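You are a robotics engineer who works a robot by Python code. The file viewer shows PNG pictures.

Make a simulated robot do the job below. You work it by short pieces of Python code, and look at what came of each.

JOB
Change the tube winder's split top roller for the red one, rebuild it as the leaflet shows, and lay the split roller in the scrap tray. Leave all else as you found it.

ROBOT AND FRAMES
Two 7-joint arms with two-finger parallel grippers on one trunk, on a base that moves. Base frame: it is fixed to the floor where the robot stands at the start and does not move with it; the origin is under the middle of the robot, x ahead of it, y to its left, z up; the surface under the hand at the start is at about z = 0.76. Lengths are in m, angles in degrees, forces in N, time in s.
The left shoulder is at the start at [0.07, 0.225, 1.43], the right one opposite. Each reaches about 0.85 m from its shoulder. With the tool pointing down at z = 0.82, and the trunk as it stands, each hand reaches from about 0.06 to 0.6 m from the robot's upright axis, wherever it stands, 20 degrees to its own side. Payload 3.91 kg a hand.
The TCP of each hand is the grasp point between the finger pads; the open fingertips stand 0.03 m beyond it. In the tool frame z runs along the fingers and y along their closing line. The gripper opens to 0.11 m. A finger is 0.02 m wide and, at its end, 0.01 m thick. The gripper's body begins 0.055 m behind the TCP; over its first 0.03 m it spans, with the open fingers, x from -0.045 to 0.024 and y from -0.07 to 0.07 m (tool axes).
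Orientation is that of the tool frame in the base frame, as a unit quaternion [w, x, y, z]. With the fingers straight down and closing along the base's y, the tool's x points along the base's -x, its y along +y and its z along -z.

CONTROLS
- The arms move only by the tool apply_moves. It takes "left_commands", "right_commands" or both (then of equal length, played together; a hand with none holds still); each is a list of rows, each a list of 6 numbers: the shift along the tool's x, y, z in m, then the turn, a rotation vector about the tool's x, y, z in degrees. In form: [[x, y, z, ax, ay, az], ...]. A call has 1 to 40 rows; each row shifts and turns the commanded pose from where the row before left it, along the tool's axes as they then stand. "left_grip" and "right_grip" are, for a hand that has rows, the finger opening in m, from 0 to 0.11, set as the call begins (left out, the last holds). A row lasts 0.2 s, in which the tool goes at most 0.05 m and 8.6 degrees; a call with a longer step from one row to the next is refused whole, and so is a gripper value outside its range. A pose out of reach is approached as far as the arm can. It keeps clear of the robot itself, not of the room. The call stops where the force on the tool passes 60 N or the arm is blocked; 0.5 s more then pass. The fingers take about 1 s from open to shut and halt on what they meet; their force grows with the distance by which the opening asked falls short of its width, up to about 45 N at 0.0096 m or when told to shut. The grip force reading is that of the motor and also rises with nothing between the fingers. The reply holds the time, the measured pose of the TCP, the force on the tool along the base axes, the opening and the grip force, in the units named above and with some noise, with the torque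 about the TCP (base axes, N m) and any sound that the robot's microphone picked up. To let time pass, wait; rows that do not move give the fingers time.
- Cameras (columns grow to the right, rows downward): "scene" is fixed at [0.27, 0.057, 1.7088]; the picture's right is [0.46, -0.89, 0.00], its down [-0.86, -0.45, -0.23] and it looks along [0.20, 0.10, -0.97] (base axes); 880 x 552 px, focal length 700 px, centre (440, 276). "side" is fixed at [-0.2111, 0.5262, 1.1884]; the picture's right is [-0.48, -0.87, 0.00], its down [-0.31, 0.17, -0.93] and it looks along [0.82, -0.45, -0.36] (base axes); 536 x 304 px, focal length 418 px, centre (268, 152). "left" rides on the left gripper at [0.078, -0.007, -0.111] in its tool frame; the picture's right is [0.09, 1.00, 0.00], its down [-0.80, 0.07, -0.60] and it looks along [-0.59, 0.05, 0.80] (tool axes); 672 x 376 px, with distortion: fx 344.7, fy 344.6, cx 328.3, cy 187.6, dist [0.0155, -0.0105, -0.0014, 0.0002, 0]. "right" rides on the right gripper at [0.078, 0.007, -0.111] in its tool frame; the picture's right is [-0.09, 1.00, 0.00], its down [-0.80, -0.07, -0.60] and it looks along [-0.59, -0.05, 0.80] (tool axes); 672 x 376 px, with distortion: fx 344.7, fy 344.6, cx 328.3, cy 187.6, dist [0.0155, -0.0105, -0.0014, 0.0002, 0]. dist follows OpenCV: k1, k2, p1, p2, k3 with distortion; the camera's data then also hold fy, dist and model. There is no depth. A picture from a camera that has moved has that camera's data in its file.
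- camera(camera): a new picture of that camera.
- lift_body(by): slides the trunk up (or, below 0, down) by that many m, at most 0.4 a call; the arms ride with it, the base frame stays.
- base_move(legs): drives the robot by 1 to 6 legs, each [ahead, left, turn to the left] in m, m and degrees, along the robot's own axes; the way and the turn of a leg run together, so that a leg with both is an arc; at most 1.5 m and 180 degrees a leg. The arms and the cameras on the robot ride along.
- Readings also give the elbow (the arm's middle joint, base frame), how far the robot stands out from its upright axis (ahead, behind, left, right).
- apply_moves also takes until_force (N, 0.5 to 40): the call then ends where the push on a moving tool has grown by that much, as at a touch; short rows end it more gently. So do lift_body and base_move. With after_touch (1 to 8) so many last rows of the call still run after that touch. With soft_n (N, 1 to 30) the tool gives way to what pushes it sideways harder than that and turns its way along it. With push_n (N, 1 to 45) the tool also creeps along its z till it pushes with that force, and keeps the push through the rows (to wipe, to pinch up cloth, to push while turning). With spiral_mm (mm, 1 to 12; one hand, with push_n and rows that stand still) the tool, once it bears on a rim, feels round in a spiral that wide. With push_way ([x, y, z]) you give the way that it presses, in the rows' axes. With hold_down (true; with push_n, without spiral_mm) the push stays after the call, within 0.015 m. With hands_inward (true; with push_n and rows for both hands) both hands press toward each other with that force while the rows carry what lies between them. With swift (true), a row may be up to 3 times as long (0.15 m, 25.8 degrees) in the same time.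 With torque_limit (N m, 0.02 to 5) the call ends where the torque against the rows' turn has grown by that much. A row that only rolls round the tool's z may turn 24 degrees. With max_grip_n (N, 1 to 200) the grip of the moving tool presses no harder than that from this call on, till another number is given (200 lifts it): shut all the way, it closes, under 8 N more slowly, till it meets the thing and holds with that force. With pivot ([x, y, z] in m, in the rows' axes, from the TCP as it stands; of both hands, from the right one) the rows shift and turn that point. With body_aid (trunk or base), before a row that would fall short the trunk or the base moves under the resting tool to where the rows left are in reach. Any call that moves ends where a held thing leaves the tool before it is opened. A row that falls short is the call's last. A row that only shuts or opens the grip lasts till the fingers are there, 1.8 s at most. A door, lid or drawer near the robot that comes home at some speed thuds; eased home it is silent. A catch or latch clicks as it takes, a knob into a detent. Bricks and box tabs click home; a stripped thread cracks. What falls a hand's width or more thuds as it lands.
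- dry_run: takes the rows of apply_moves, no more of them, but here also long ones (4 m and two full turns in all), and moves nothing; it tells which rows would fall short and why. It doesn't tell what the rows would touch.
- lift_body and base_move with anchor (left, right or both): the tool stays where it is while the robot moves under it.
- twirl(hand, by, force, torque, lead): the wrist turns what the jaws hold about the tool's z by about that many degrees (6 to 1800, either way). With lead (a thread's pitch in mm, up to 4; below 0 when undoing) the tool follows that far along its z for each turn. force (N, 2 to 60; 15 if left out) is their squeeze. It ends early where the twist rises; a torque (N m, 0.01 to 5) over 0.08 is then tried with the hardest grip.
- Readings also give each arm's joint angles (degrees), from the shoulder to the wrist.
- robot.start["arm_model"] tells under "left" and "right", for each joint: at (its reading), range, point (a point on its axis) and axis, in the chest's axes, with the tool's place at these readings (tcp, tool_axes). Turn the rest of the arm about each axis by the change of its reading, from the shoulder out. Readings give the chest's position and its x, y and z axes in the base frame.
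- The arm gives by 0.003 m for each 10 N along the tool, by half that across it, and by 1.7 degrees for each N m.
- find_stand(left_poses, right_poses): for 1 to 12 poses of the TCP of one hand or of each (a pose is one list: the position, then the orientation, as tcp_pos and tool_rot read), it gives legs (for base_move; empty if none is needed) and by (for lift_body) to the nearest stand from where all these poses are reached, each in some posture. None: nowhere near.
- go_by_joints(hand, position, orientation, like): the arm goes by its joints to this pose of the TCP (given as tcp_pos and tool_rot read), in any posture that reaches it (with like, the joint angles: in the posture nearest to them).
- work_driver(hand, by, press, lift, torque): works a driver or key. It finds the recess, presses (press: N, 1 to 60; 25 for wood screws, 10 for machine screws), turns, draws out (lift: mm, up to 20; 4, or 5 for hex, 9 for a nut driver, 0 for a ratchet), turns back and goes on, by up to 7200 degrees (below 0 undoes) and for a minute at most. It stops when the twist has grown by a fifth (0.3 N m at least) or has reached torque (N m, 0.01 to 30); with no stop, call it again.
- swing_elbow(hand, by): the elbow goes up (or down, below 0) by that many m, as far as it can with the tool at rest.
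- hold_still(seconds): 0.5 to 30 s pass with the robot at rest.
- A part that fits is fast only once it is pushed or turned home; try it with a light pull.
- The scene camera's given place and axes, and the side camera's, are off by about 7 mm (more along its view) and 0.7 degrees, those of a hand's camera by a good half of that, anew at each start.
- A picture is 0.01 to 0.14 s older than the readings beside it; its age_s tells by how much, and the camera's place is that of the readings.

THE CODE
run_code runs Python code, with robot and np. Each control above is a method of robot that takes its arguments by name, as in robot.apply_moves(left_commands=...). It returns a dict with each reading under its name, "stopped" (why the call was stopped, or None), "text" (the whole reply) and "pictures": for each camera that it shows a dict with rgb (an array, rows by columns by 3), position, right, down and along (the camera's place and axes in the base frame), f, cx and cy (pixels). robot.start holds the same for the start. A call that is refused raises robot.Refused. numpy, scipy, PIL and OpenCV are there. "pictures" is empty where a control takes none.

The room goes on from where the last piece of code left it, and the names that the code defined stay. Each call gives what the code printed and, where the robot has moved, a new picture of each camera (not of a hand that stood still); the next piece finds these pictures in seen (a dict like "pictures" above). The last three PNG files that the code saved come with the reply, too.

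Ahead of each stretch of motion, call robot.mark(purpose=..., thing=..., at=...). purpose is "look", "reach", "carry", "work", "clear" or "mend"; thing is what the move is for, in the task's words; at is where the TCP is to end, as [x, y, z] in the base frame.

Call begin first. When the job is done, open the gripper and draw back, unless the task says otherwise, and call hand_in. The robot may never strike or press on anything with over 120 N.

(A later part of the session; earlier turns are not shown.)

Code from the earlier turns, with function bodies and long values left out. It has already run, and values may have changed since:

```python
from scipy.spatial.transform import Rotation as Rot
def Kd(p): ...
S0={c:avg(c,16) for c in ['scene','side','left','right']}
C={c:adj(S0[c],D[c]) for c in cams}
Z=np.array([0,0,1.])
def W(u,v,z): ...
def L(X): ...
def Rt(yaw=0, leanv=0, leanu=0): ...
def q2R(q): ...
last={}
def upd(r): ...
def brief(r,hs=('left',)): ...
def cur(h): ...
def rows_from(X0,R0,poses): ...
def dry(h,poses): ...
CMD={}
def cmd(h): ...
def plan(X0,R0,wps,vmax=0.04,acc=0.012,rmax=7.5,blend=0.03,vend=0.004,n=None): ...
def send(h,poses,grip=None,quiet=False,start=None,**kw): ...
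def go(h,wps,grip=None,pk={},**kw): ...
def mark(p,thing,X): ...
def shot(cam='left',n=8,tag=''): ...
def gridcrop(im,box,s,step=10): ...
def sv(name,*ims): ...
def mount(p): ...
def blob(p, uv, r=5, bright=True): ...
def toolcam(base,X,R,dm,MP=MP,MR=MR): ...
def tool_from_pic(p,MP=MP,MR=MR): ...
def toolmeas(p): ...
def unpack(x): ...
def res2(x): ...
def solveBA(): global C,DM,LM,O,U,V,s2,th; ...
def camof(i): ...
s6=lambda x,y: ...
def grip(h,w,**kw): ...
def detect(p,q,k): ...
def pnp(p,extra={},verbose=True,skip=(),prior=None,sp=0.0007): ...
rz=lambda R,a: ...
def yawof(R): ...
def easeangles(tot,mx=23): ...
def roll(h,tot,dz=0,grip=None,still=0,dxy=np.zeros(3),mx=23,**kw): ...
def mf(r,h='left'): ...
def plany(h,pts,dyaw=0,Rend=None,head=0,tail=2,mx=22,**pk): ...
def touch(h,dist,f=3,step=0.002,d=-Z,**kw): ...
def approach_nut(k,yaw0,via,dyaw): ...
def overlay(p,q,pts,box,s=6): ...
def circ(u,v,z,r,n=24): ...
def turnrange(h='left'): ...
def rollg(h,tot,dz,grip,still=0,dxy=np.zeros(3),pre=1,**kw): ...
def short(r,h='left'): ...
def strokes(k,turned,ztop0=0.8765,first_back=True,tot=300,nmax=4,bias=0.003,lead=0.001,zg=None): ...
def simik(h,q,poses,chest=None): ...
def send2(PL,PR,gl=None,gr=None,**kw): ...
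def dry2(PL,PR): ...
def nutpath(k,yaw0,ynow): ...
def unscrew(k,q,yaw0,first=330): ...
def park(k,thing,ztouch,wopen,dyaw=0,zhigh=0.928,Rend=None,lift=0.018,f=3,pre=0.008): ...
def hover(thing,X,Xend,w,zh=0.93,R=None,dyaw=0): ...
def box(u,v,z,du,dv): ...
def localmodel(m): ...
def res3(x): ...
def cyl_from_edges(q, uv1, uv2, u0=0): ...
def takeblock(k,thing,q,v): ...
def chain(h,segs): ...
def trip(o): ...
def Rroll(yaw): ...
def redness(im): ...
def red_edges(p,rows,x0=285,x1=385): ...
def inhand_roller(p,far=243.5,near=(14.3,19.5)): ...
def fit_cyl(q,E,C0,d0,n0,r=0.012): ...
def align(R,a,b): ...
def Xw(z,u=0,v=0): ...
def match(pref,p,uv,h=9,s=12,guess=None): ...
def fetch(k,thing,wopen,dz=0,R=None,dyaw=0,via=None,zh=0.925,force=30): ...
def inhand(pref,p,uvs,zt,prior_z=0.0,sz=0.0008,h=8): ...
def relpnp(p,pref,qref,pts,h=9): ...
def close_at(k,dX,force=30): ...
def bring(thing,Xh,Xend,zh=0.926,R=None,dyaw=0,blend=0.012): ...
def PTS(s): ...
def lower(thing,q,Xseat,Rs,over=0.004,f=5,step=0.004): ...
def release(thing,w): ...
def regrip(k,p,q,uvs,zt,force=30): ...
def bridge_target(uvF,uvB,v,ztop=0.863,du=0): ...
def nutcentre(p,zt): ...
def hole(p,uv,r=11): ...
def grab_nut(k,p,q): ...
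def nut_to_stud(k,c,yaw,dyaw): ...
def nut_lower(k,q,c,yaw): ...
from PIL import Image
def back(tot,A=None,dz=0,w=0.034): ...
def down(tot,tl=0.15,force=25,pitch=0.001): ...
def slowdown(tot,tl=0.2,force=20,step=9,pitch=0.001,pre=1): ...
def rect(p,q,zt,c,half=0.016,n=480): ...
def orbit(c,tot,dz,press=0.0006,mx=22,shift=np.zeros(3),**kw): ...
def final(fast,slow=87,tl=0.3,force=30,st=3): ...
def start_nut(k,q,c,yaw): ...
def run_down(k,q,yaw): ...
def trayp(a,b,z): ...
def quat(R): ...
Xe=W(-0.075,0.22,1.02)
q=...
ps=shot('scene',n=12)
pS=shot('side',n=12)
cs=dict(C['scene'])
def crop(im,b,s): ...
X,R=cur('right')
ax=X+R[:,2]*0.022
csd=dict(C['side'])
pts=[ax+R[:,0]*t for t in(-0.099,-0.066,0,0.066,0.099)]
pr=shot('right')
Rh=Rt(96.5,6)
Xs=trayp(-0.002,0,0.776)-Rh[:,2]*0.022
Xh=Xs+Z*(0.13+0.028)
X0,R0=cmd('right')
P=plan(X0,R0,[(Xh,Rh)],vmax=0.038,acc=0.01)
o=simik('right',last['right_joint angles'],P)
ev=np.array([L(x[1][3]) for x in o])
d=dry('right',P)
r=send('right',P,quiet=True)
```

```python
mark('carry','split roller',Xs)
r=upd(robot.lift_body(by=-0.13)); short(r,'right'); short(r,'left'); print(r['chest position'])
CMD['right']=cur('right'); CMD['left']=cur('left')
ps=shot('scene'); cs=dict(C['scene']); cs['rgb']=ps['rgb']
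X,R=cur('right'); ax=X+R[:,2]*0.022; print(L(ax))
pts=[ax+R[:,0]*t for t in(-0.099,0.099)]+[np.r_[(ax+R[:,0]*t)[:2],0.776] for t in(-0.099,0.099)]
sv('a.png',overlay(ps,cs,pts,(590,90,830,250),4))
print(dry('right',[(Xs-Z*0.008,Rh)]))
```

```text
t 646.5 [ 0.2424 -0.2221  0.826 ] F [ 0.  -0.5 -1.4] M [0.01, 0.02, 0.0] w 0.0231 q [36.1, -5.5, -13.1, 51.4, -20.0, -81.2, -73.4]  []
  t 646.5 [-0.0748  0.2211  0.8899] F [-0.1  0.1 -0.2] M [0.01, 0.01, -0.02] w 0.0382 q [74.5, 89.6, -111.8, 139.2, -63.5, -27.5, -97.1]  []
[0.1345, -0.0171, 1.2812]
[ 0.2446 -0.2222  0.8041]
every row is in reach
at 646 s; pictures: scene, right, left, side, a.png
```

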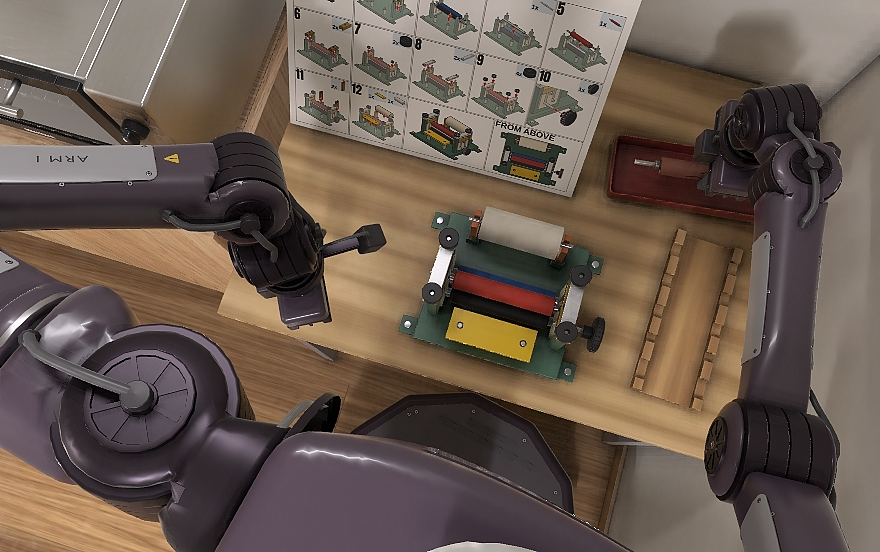

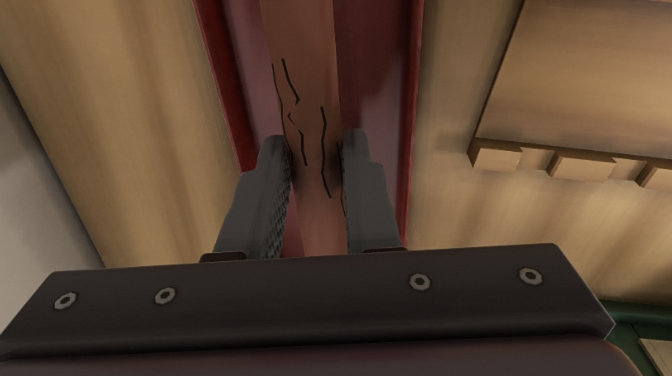

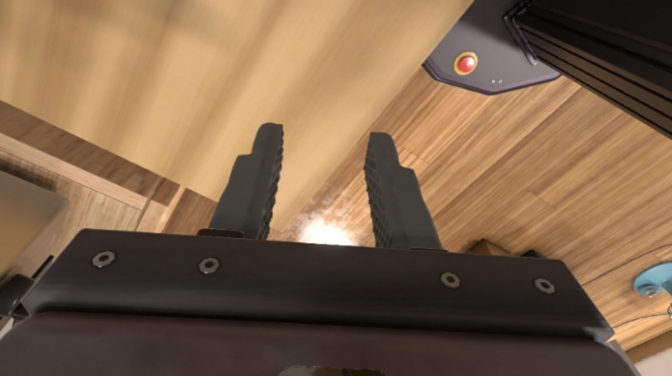

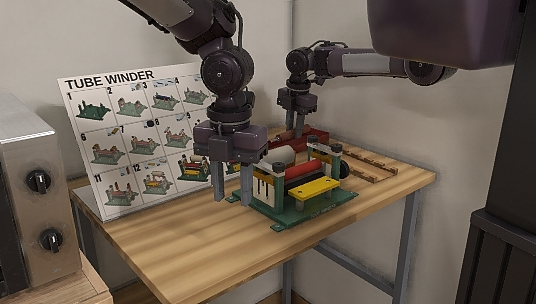

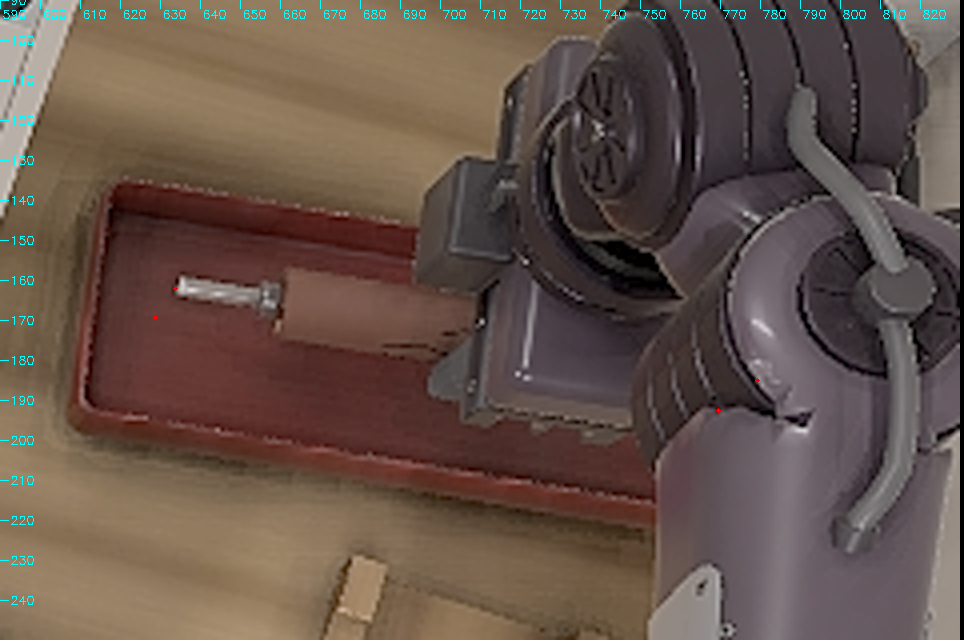

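```python
X0,R0=cmd('right')
zs=X0[2]-np.cumsum([0.004,0.005,0.005,0.005,0.004,0.003,0.002,0.002,0.002,0.002,0.002])
mark('carry','split roller',Xs)
r=send('right',[(np.r_[X0[:2],z],R0) for z in zs],quiet=True,until_force=3); short(r,'right')
X,R=cur('right'); print('axis',L(X+R[:,2]*0.022))
```

```text
t 648.6 [ 0.244  -0.2227  0.7979] F [ 0.7 -1.3 -0.6] M [-0.03, 0.0, 0.02] w 0.0231 q [37.4, -5.2, -14.9, 45.3, -18.8, -76.0, -73.6] stopped in row 8 (right hand): the force on the tool changed by as much as was asked; the commanded pose now lies on the row's line, as far along as the tool got []
axis [ 0.2462 -0.2227  0.776 ]
at 649 s; pictures: scene, right, side
```

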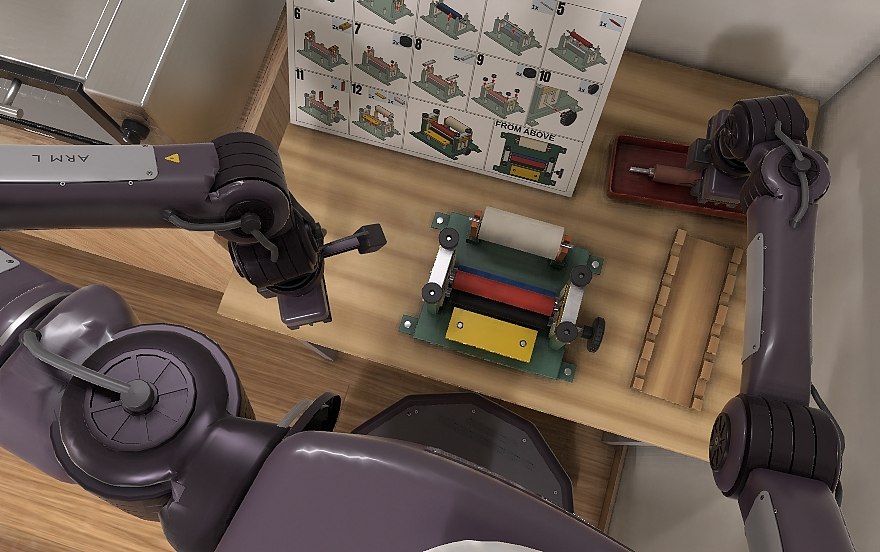

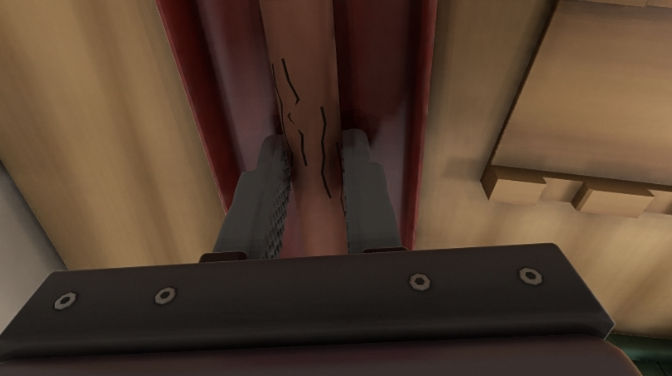

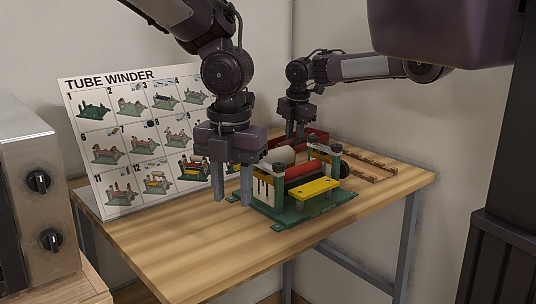

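```python
X0,R0=cur('right'); Xe=W(0.06,-0.225,0.97)
mark('clear','split roller',Xe)
r=upd(robot.apply_moves(right_commands=[[0]*6],right_grip=0.038)); short(r,'right')
assert r['right_grip_width']>0.034
r=upd(robot.lift_body(by=0.13)); short(r,'right')
CMD['right']=cur('right'); CMD['left']=cur('left')
P=plan(*cmd('right'),[(Xe,Rt(96.5,3))])
o=simik('right',last['right_joint angles'],P); ev=np.array([L(x[1][3]) for x in o]); d=dry('right',P); print(len(P),ev[:,1].min(),d)
if 'every row' in d and ev[:,1].min()>-0.3:
    r=send('right',P,0.07,quiet=True); short(r,'right'); print(L(np.array(r['right_elbow'])))
ps=shot('scene',n=12); pS=shot('side',n=12)
sv('a.png',crop(ps['rgb'],(380,100,820,420),3))
sv('b.png',crop(pS['rgb'],(40,40,450,280),3))
```

```text
t 649.5 [ 0.2441 -0.2222  0.7978] F [-0.18 -0.28  0.11] M [0.03, -0.01, 0.02] w 0.038 q [37.6, -5.3, -15.0, 45.0, -18.7, -75.9, -73.6]  []
  t 651.8 [ 0.2439 -0.2225  0.9274] F [ 0.1 -0.1  0.7] M [-0.01, -0.02, -0.05] w 0.038 q [37.4, -5.2, -15.1, 45.3, -18.9, -76.0, -73.4]  []
9 -0.26604543515924767 every row is in reach
  t 654.1 [ 0.0593 -0.227   0.9704] F [-0.4  0.  -0.3] M [0.04, -0.01, 0.02] w 0.0701 q [-0.1, -4.9, -6.9, 100.3, -30.4, -98.7, -70.7]  []
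[-0.3038 -0.2392  1.1128]
at 654 s; pictures: scene, right, left, side, a.png, b.png
```

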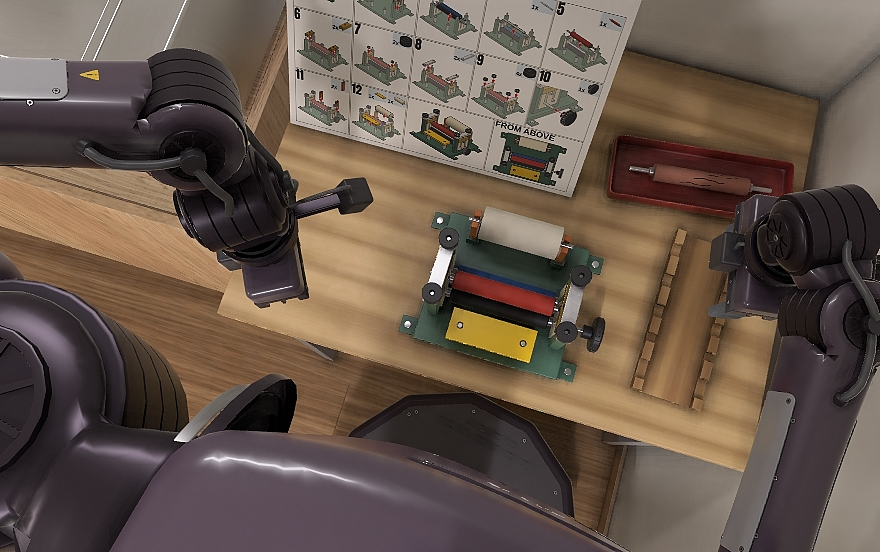

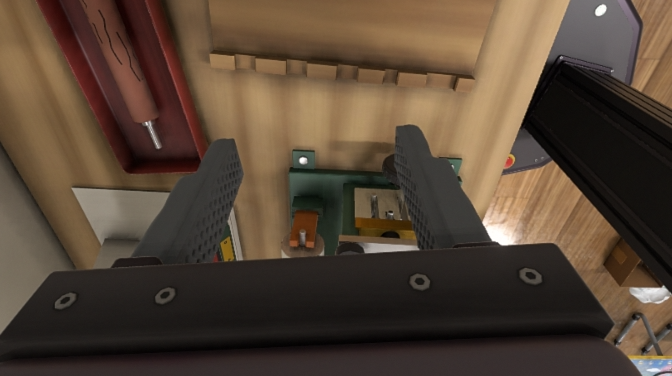

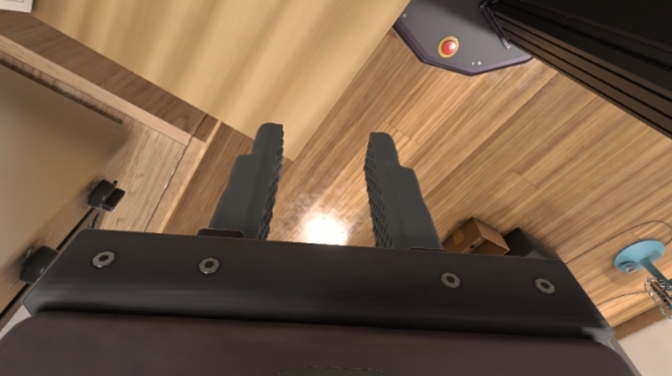

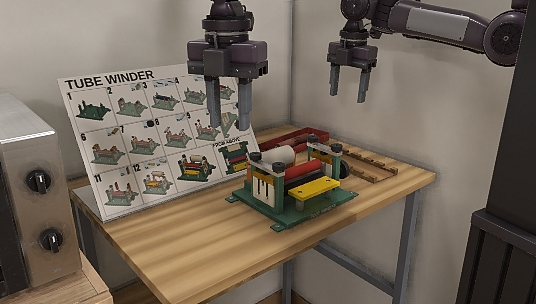

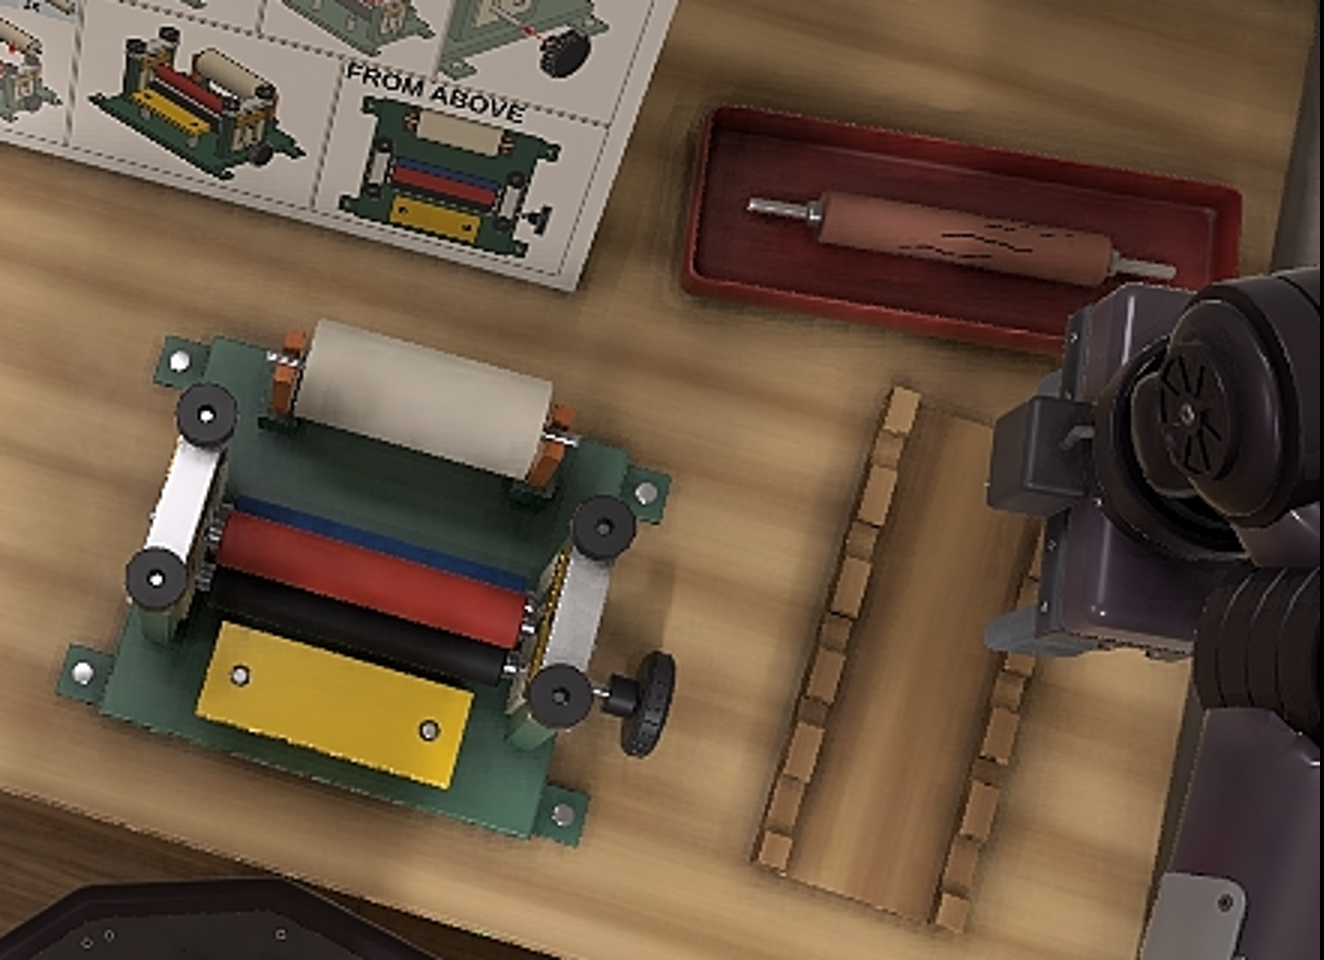

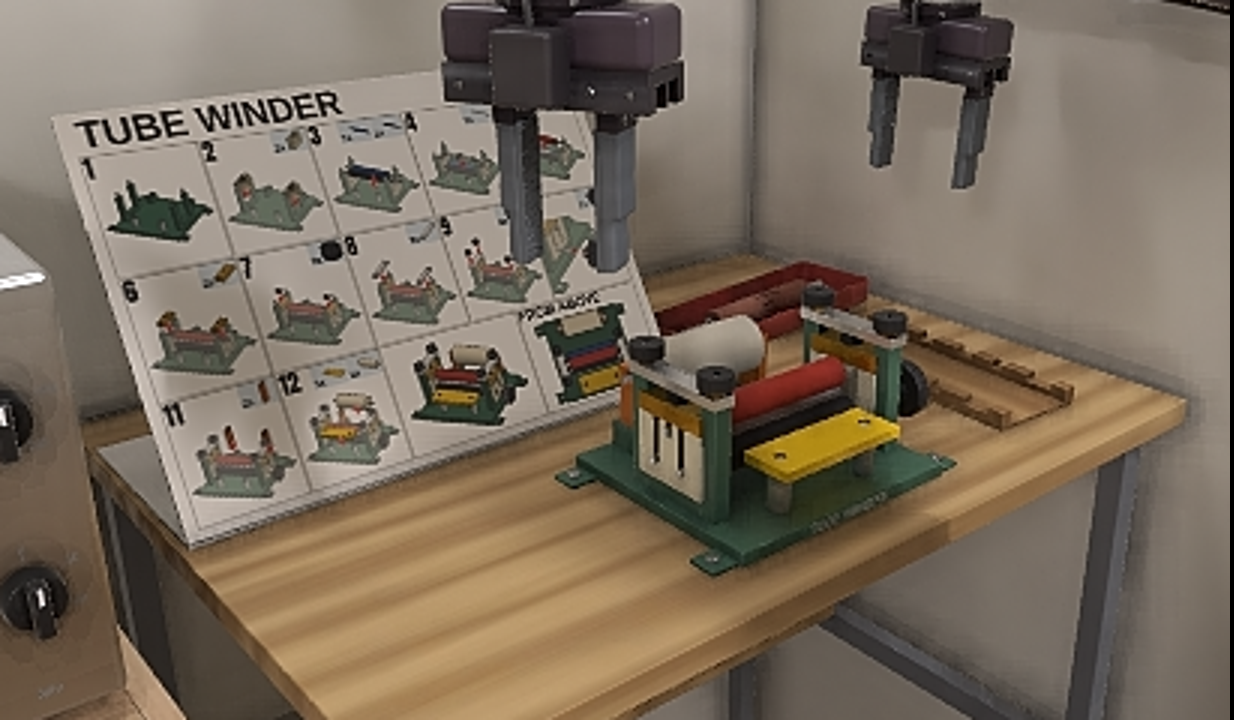

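```python
Image.fromarray(np.vstack([S0['scene']['rgb'],ps['rgb']])).save('a.png')
Image.fromarray(np.vstack([crop(S0['side']['rgb'],(0,0,536,304),2),crop(pS['rgb'],(0,0,536,304),2)])).save('b.png')
```

```text
at 654 s; pictures: a.png, b.png
```

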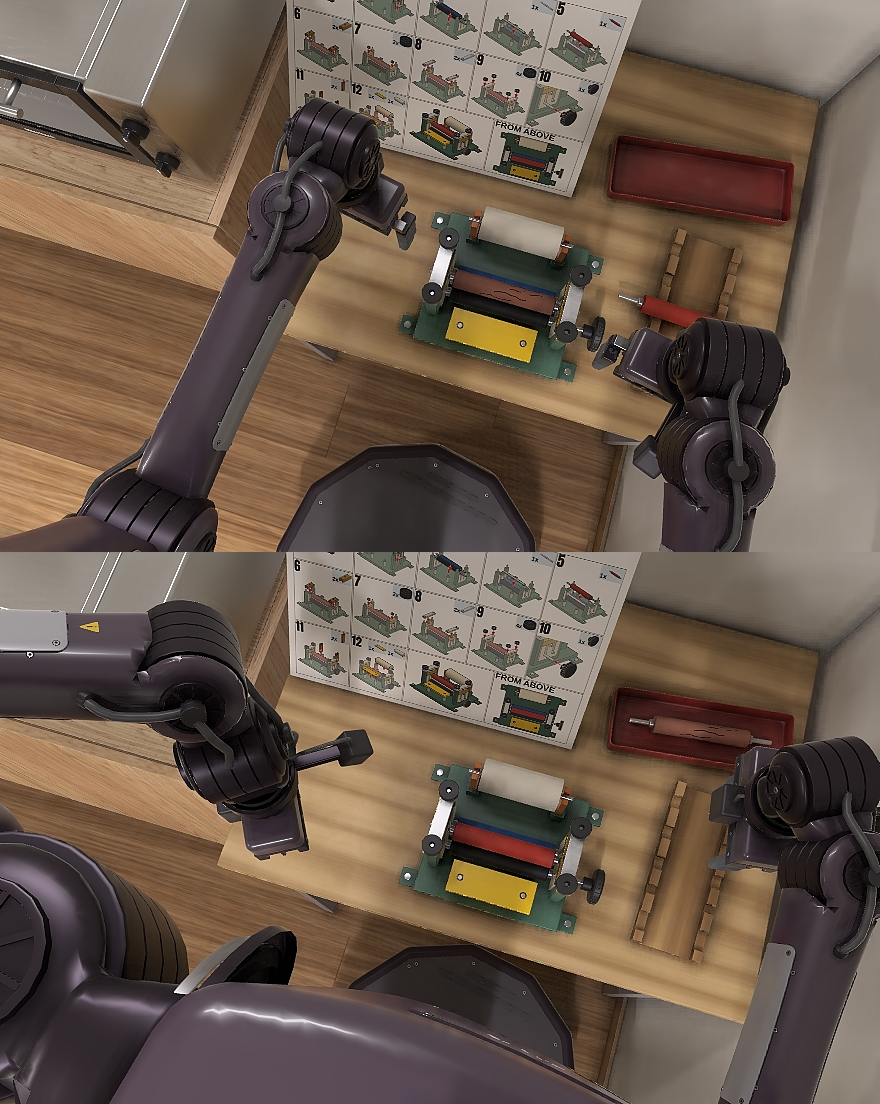

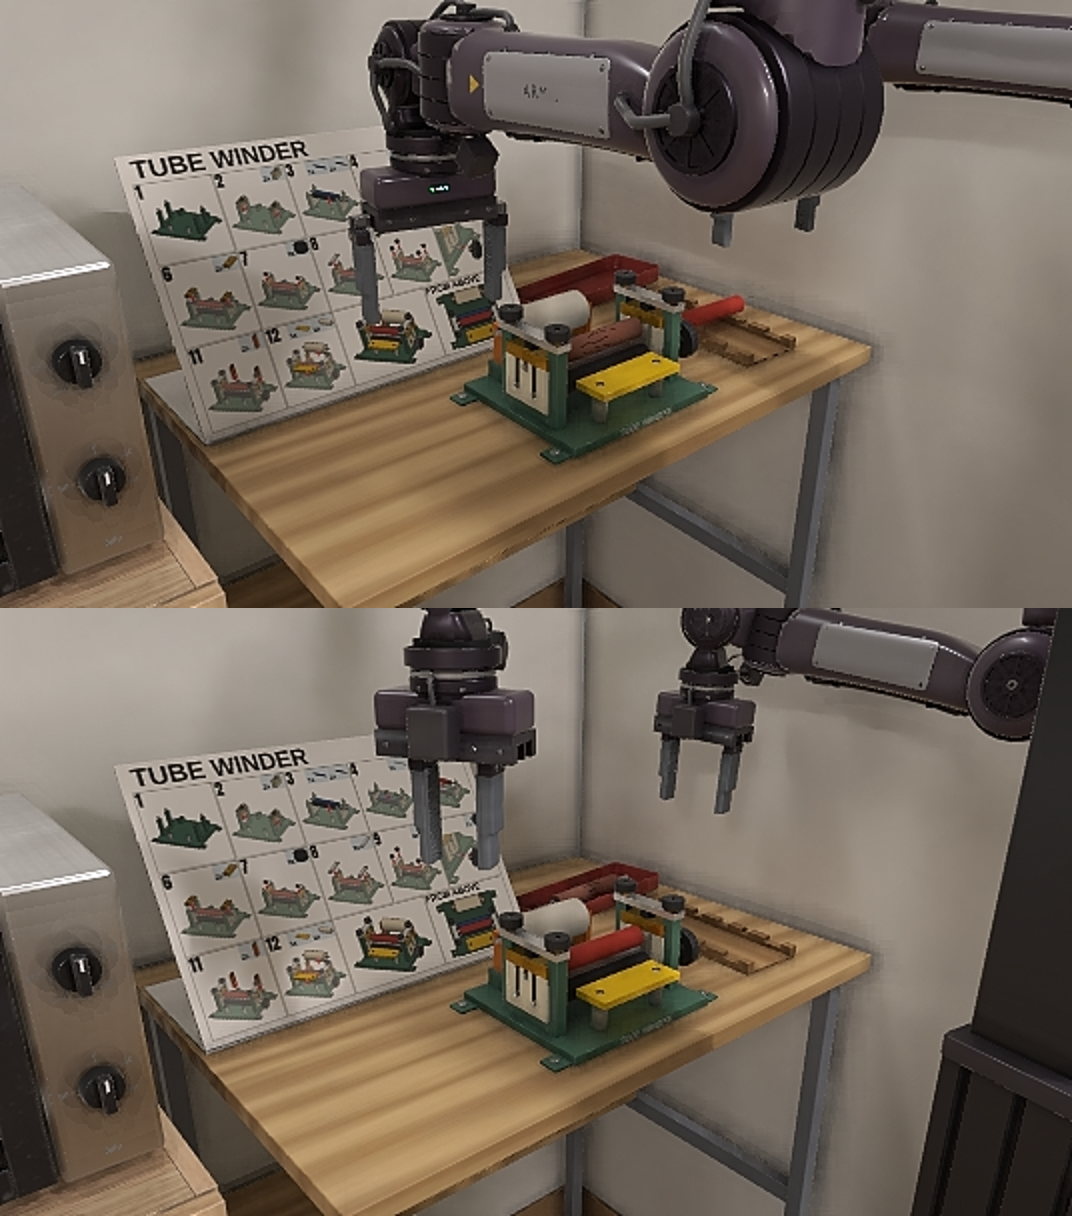

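Request:
hand_in()

```text
Handed in.
```

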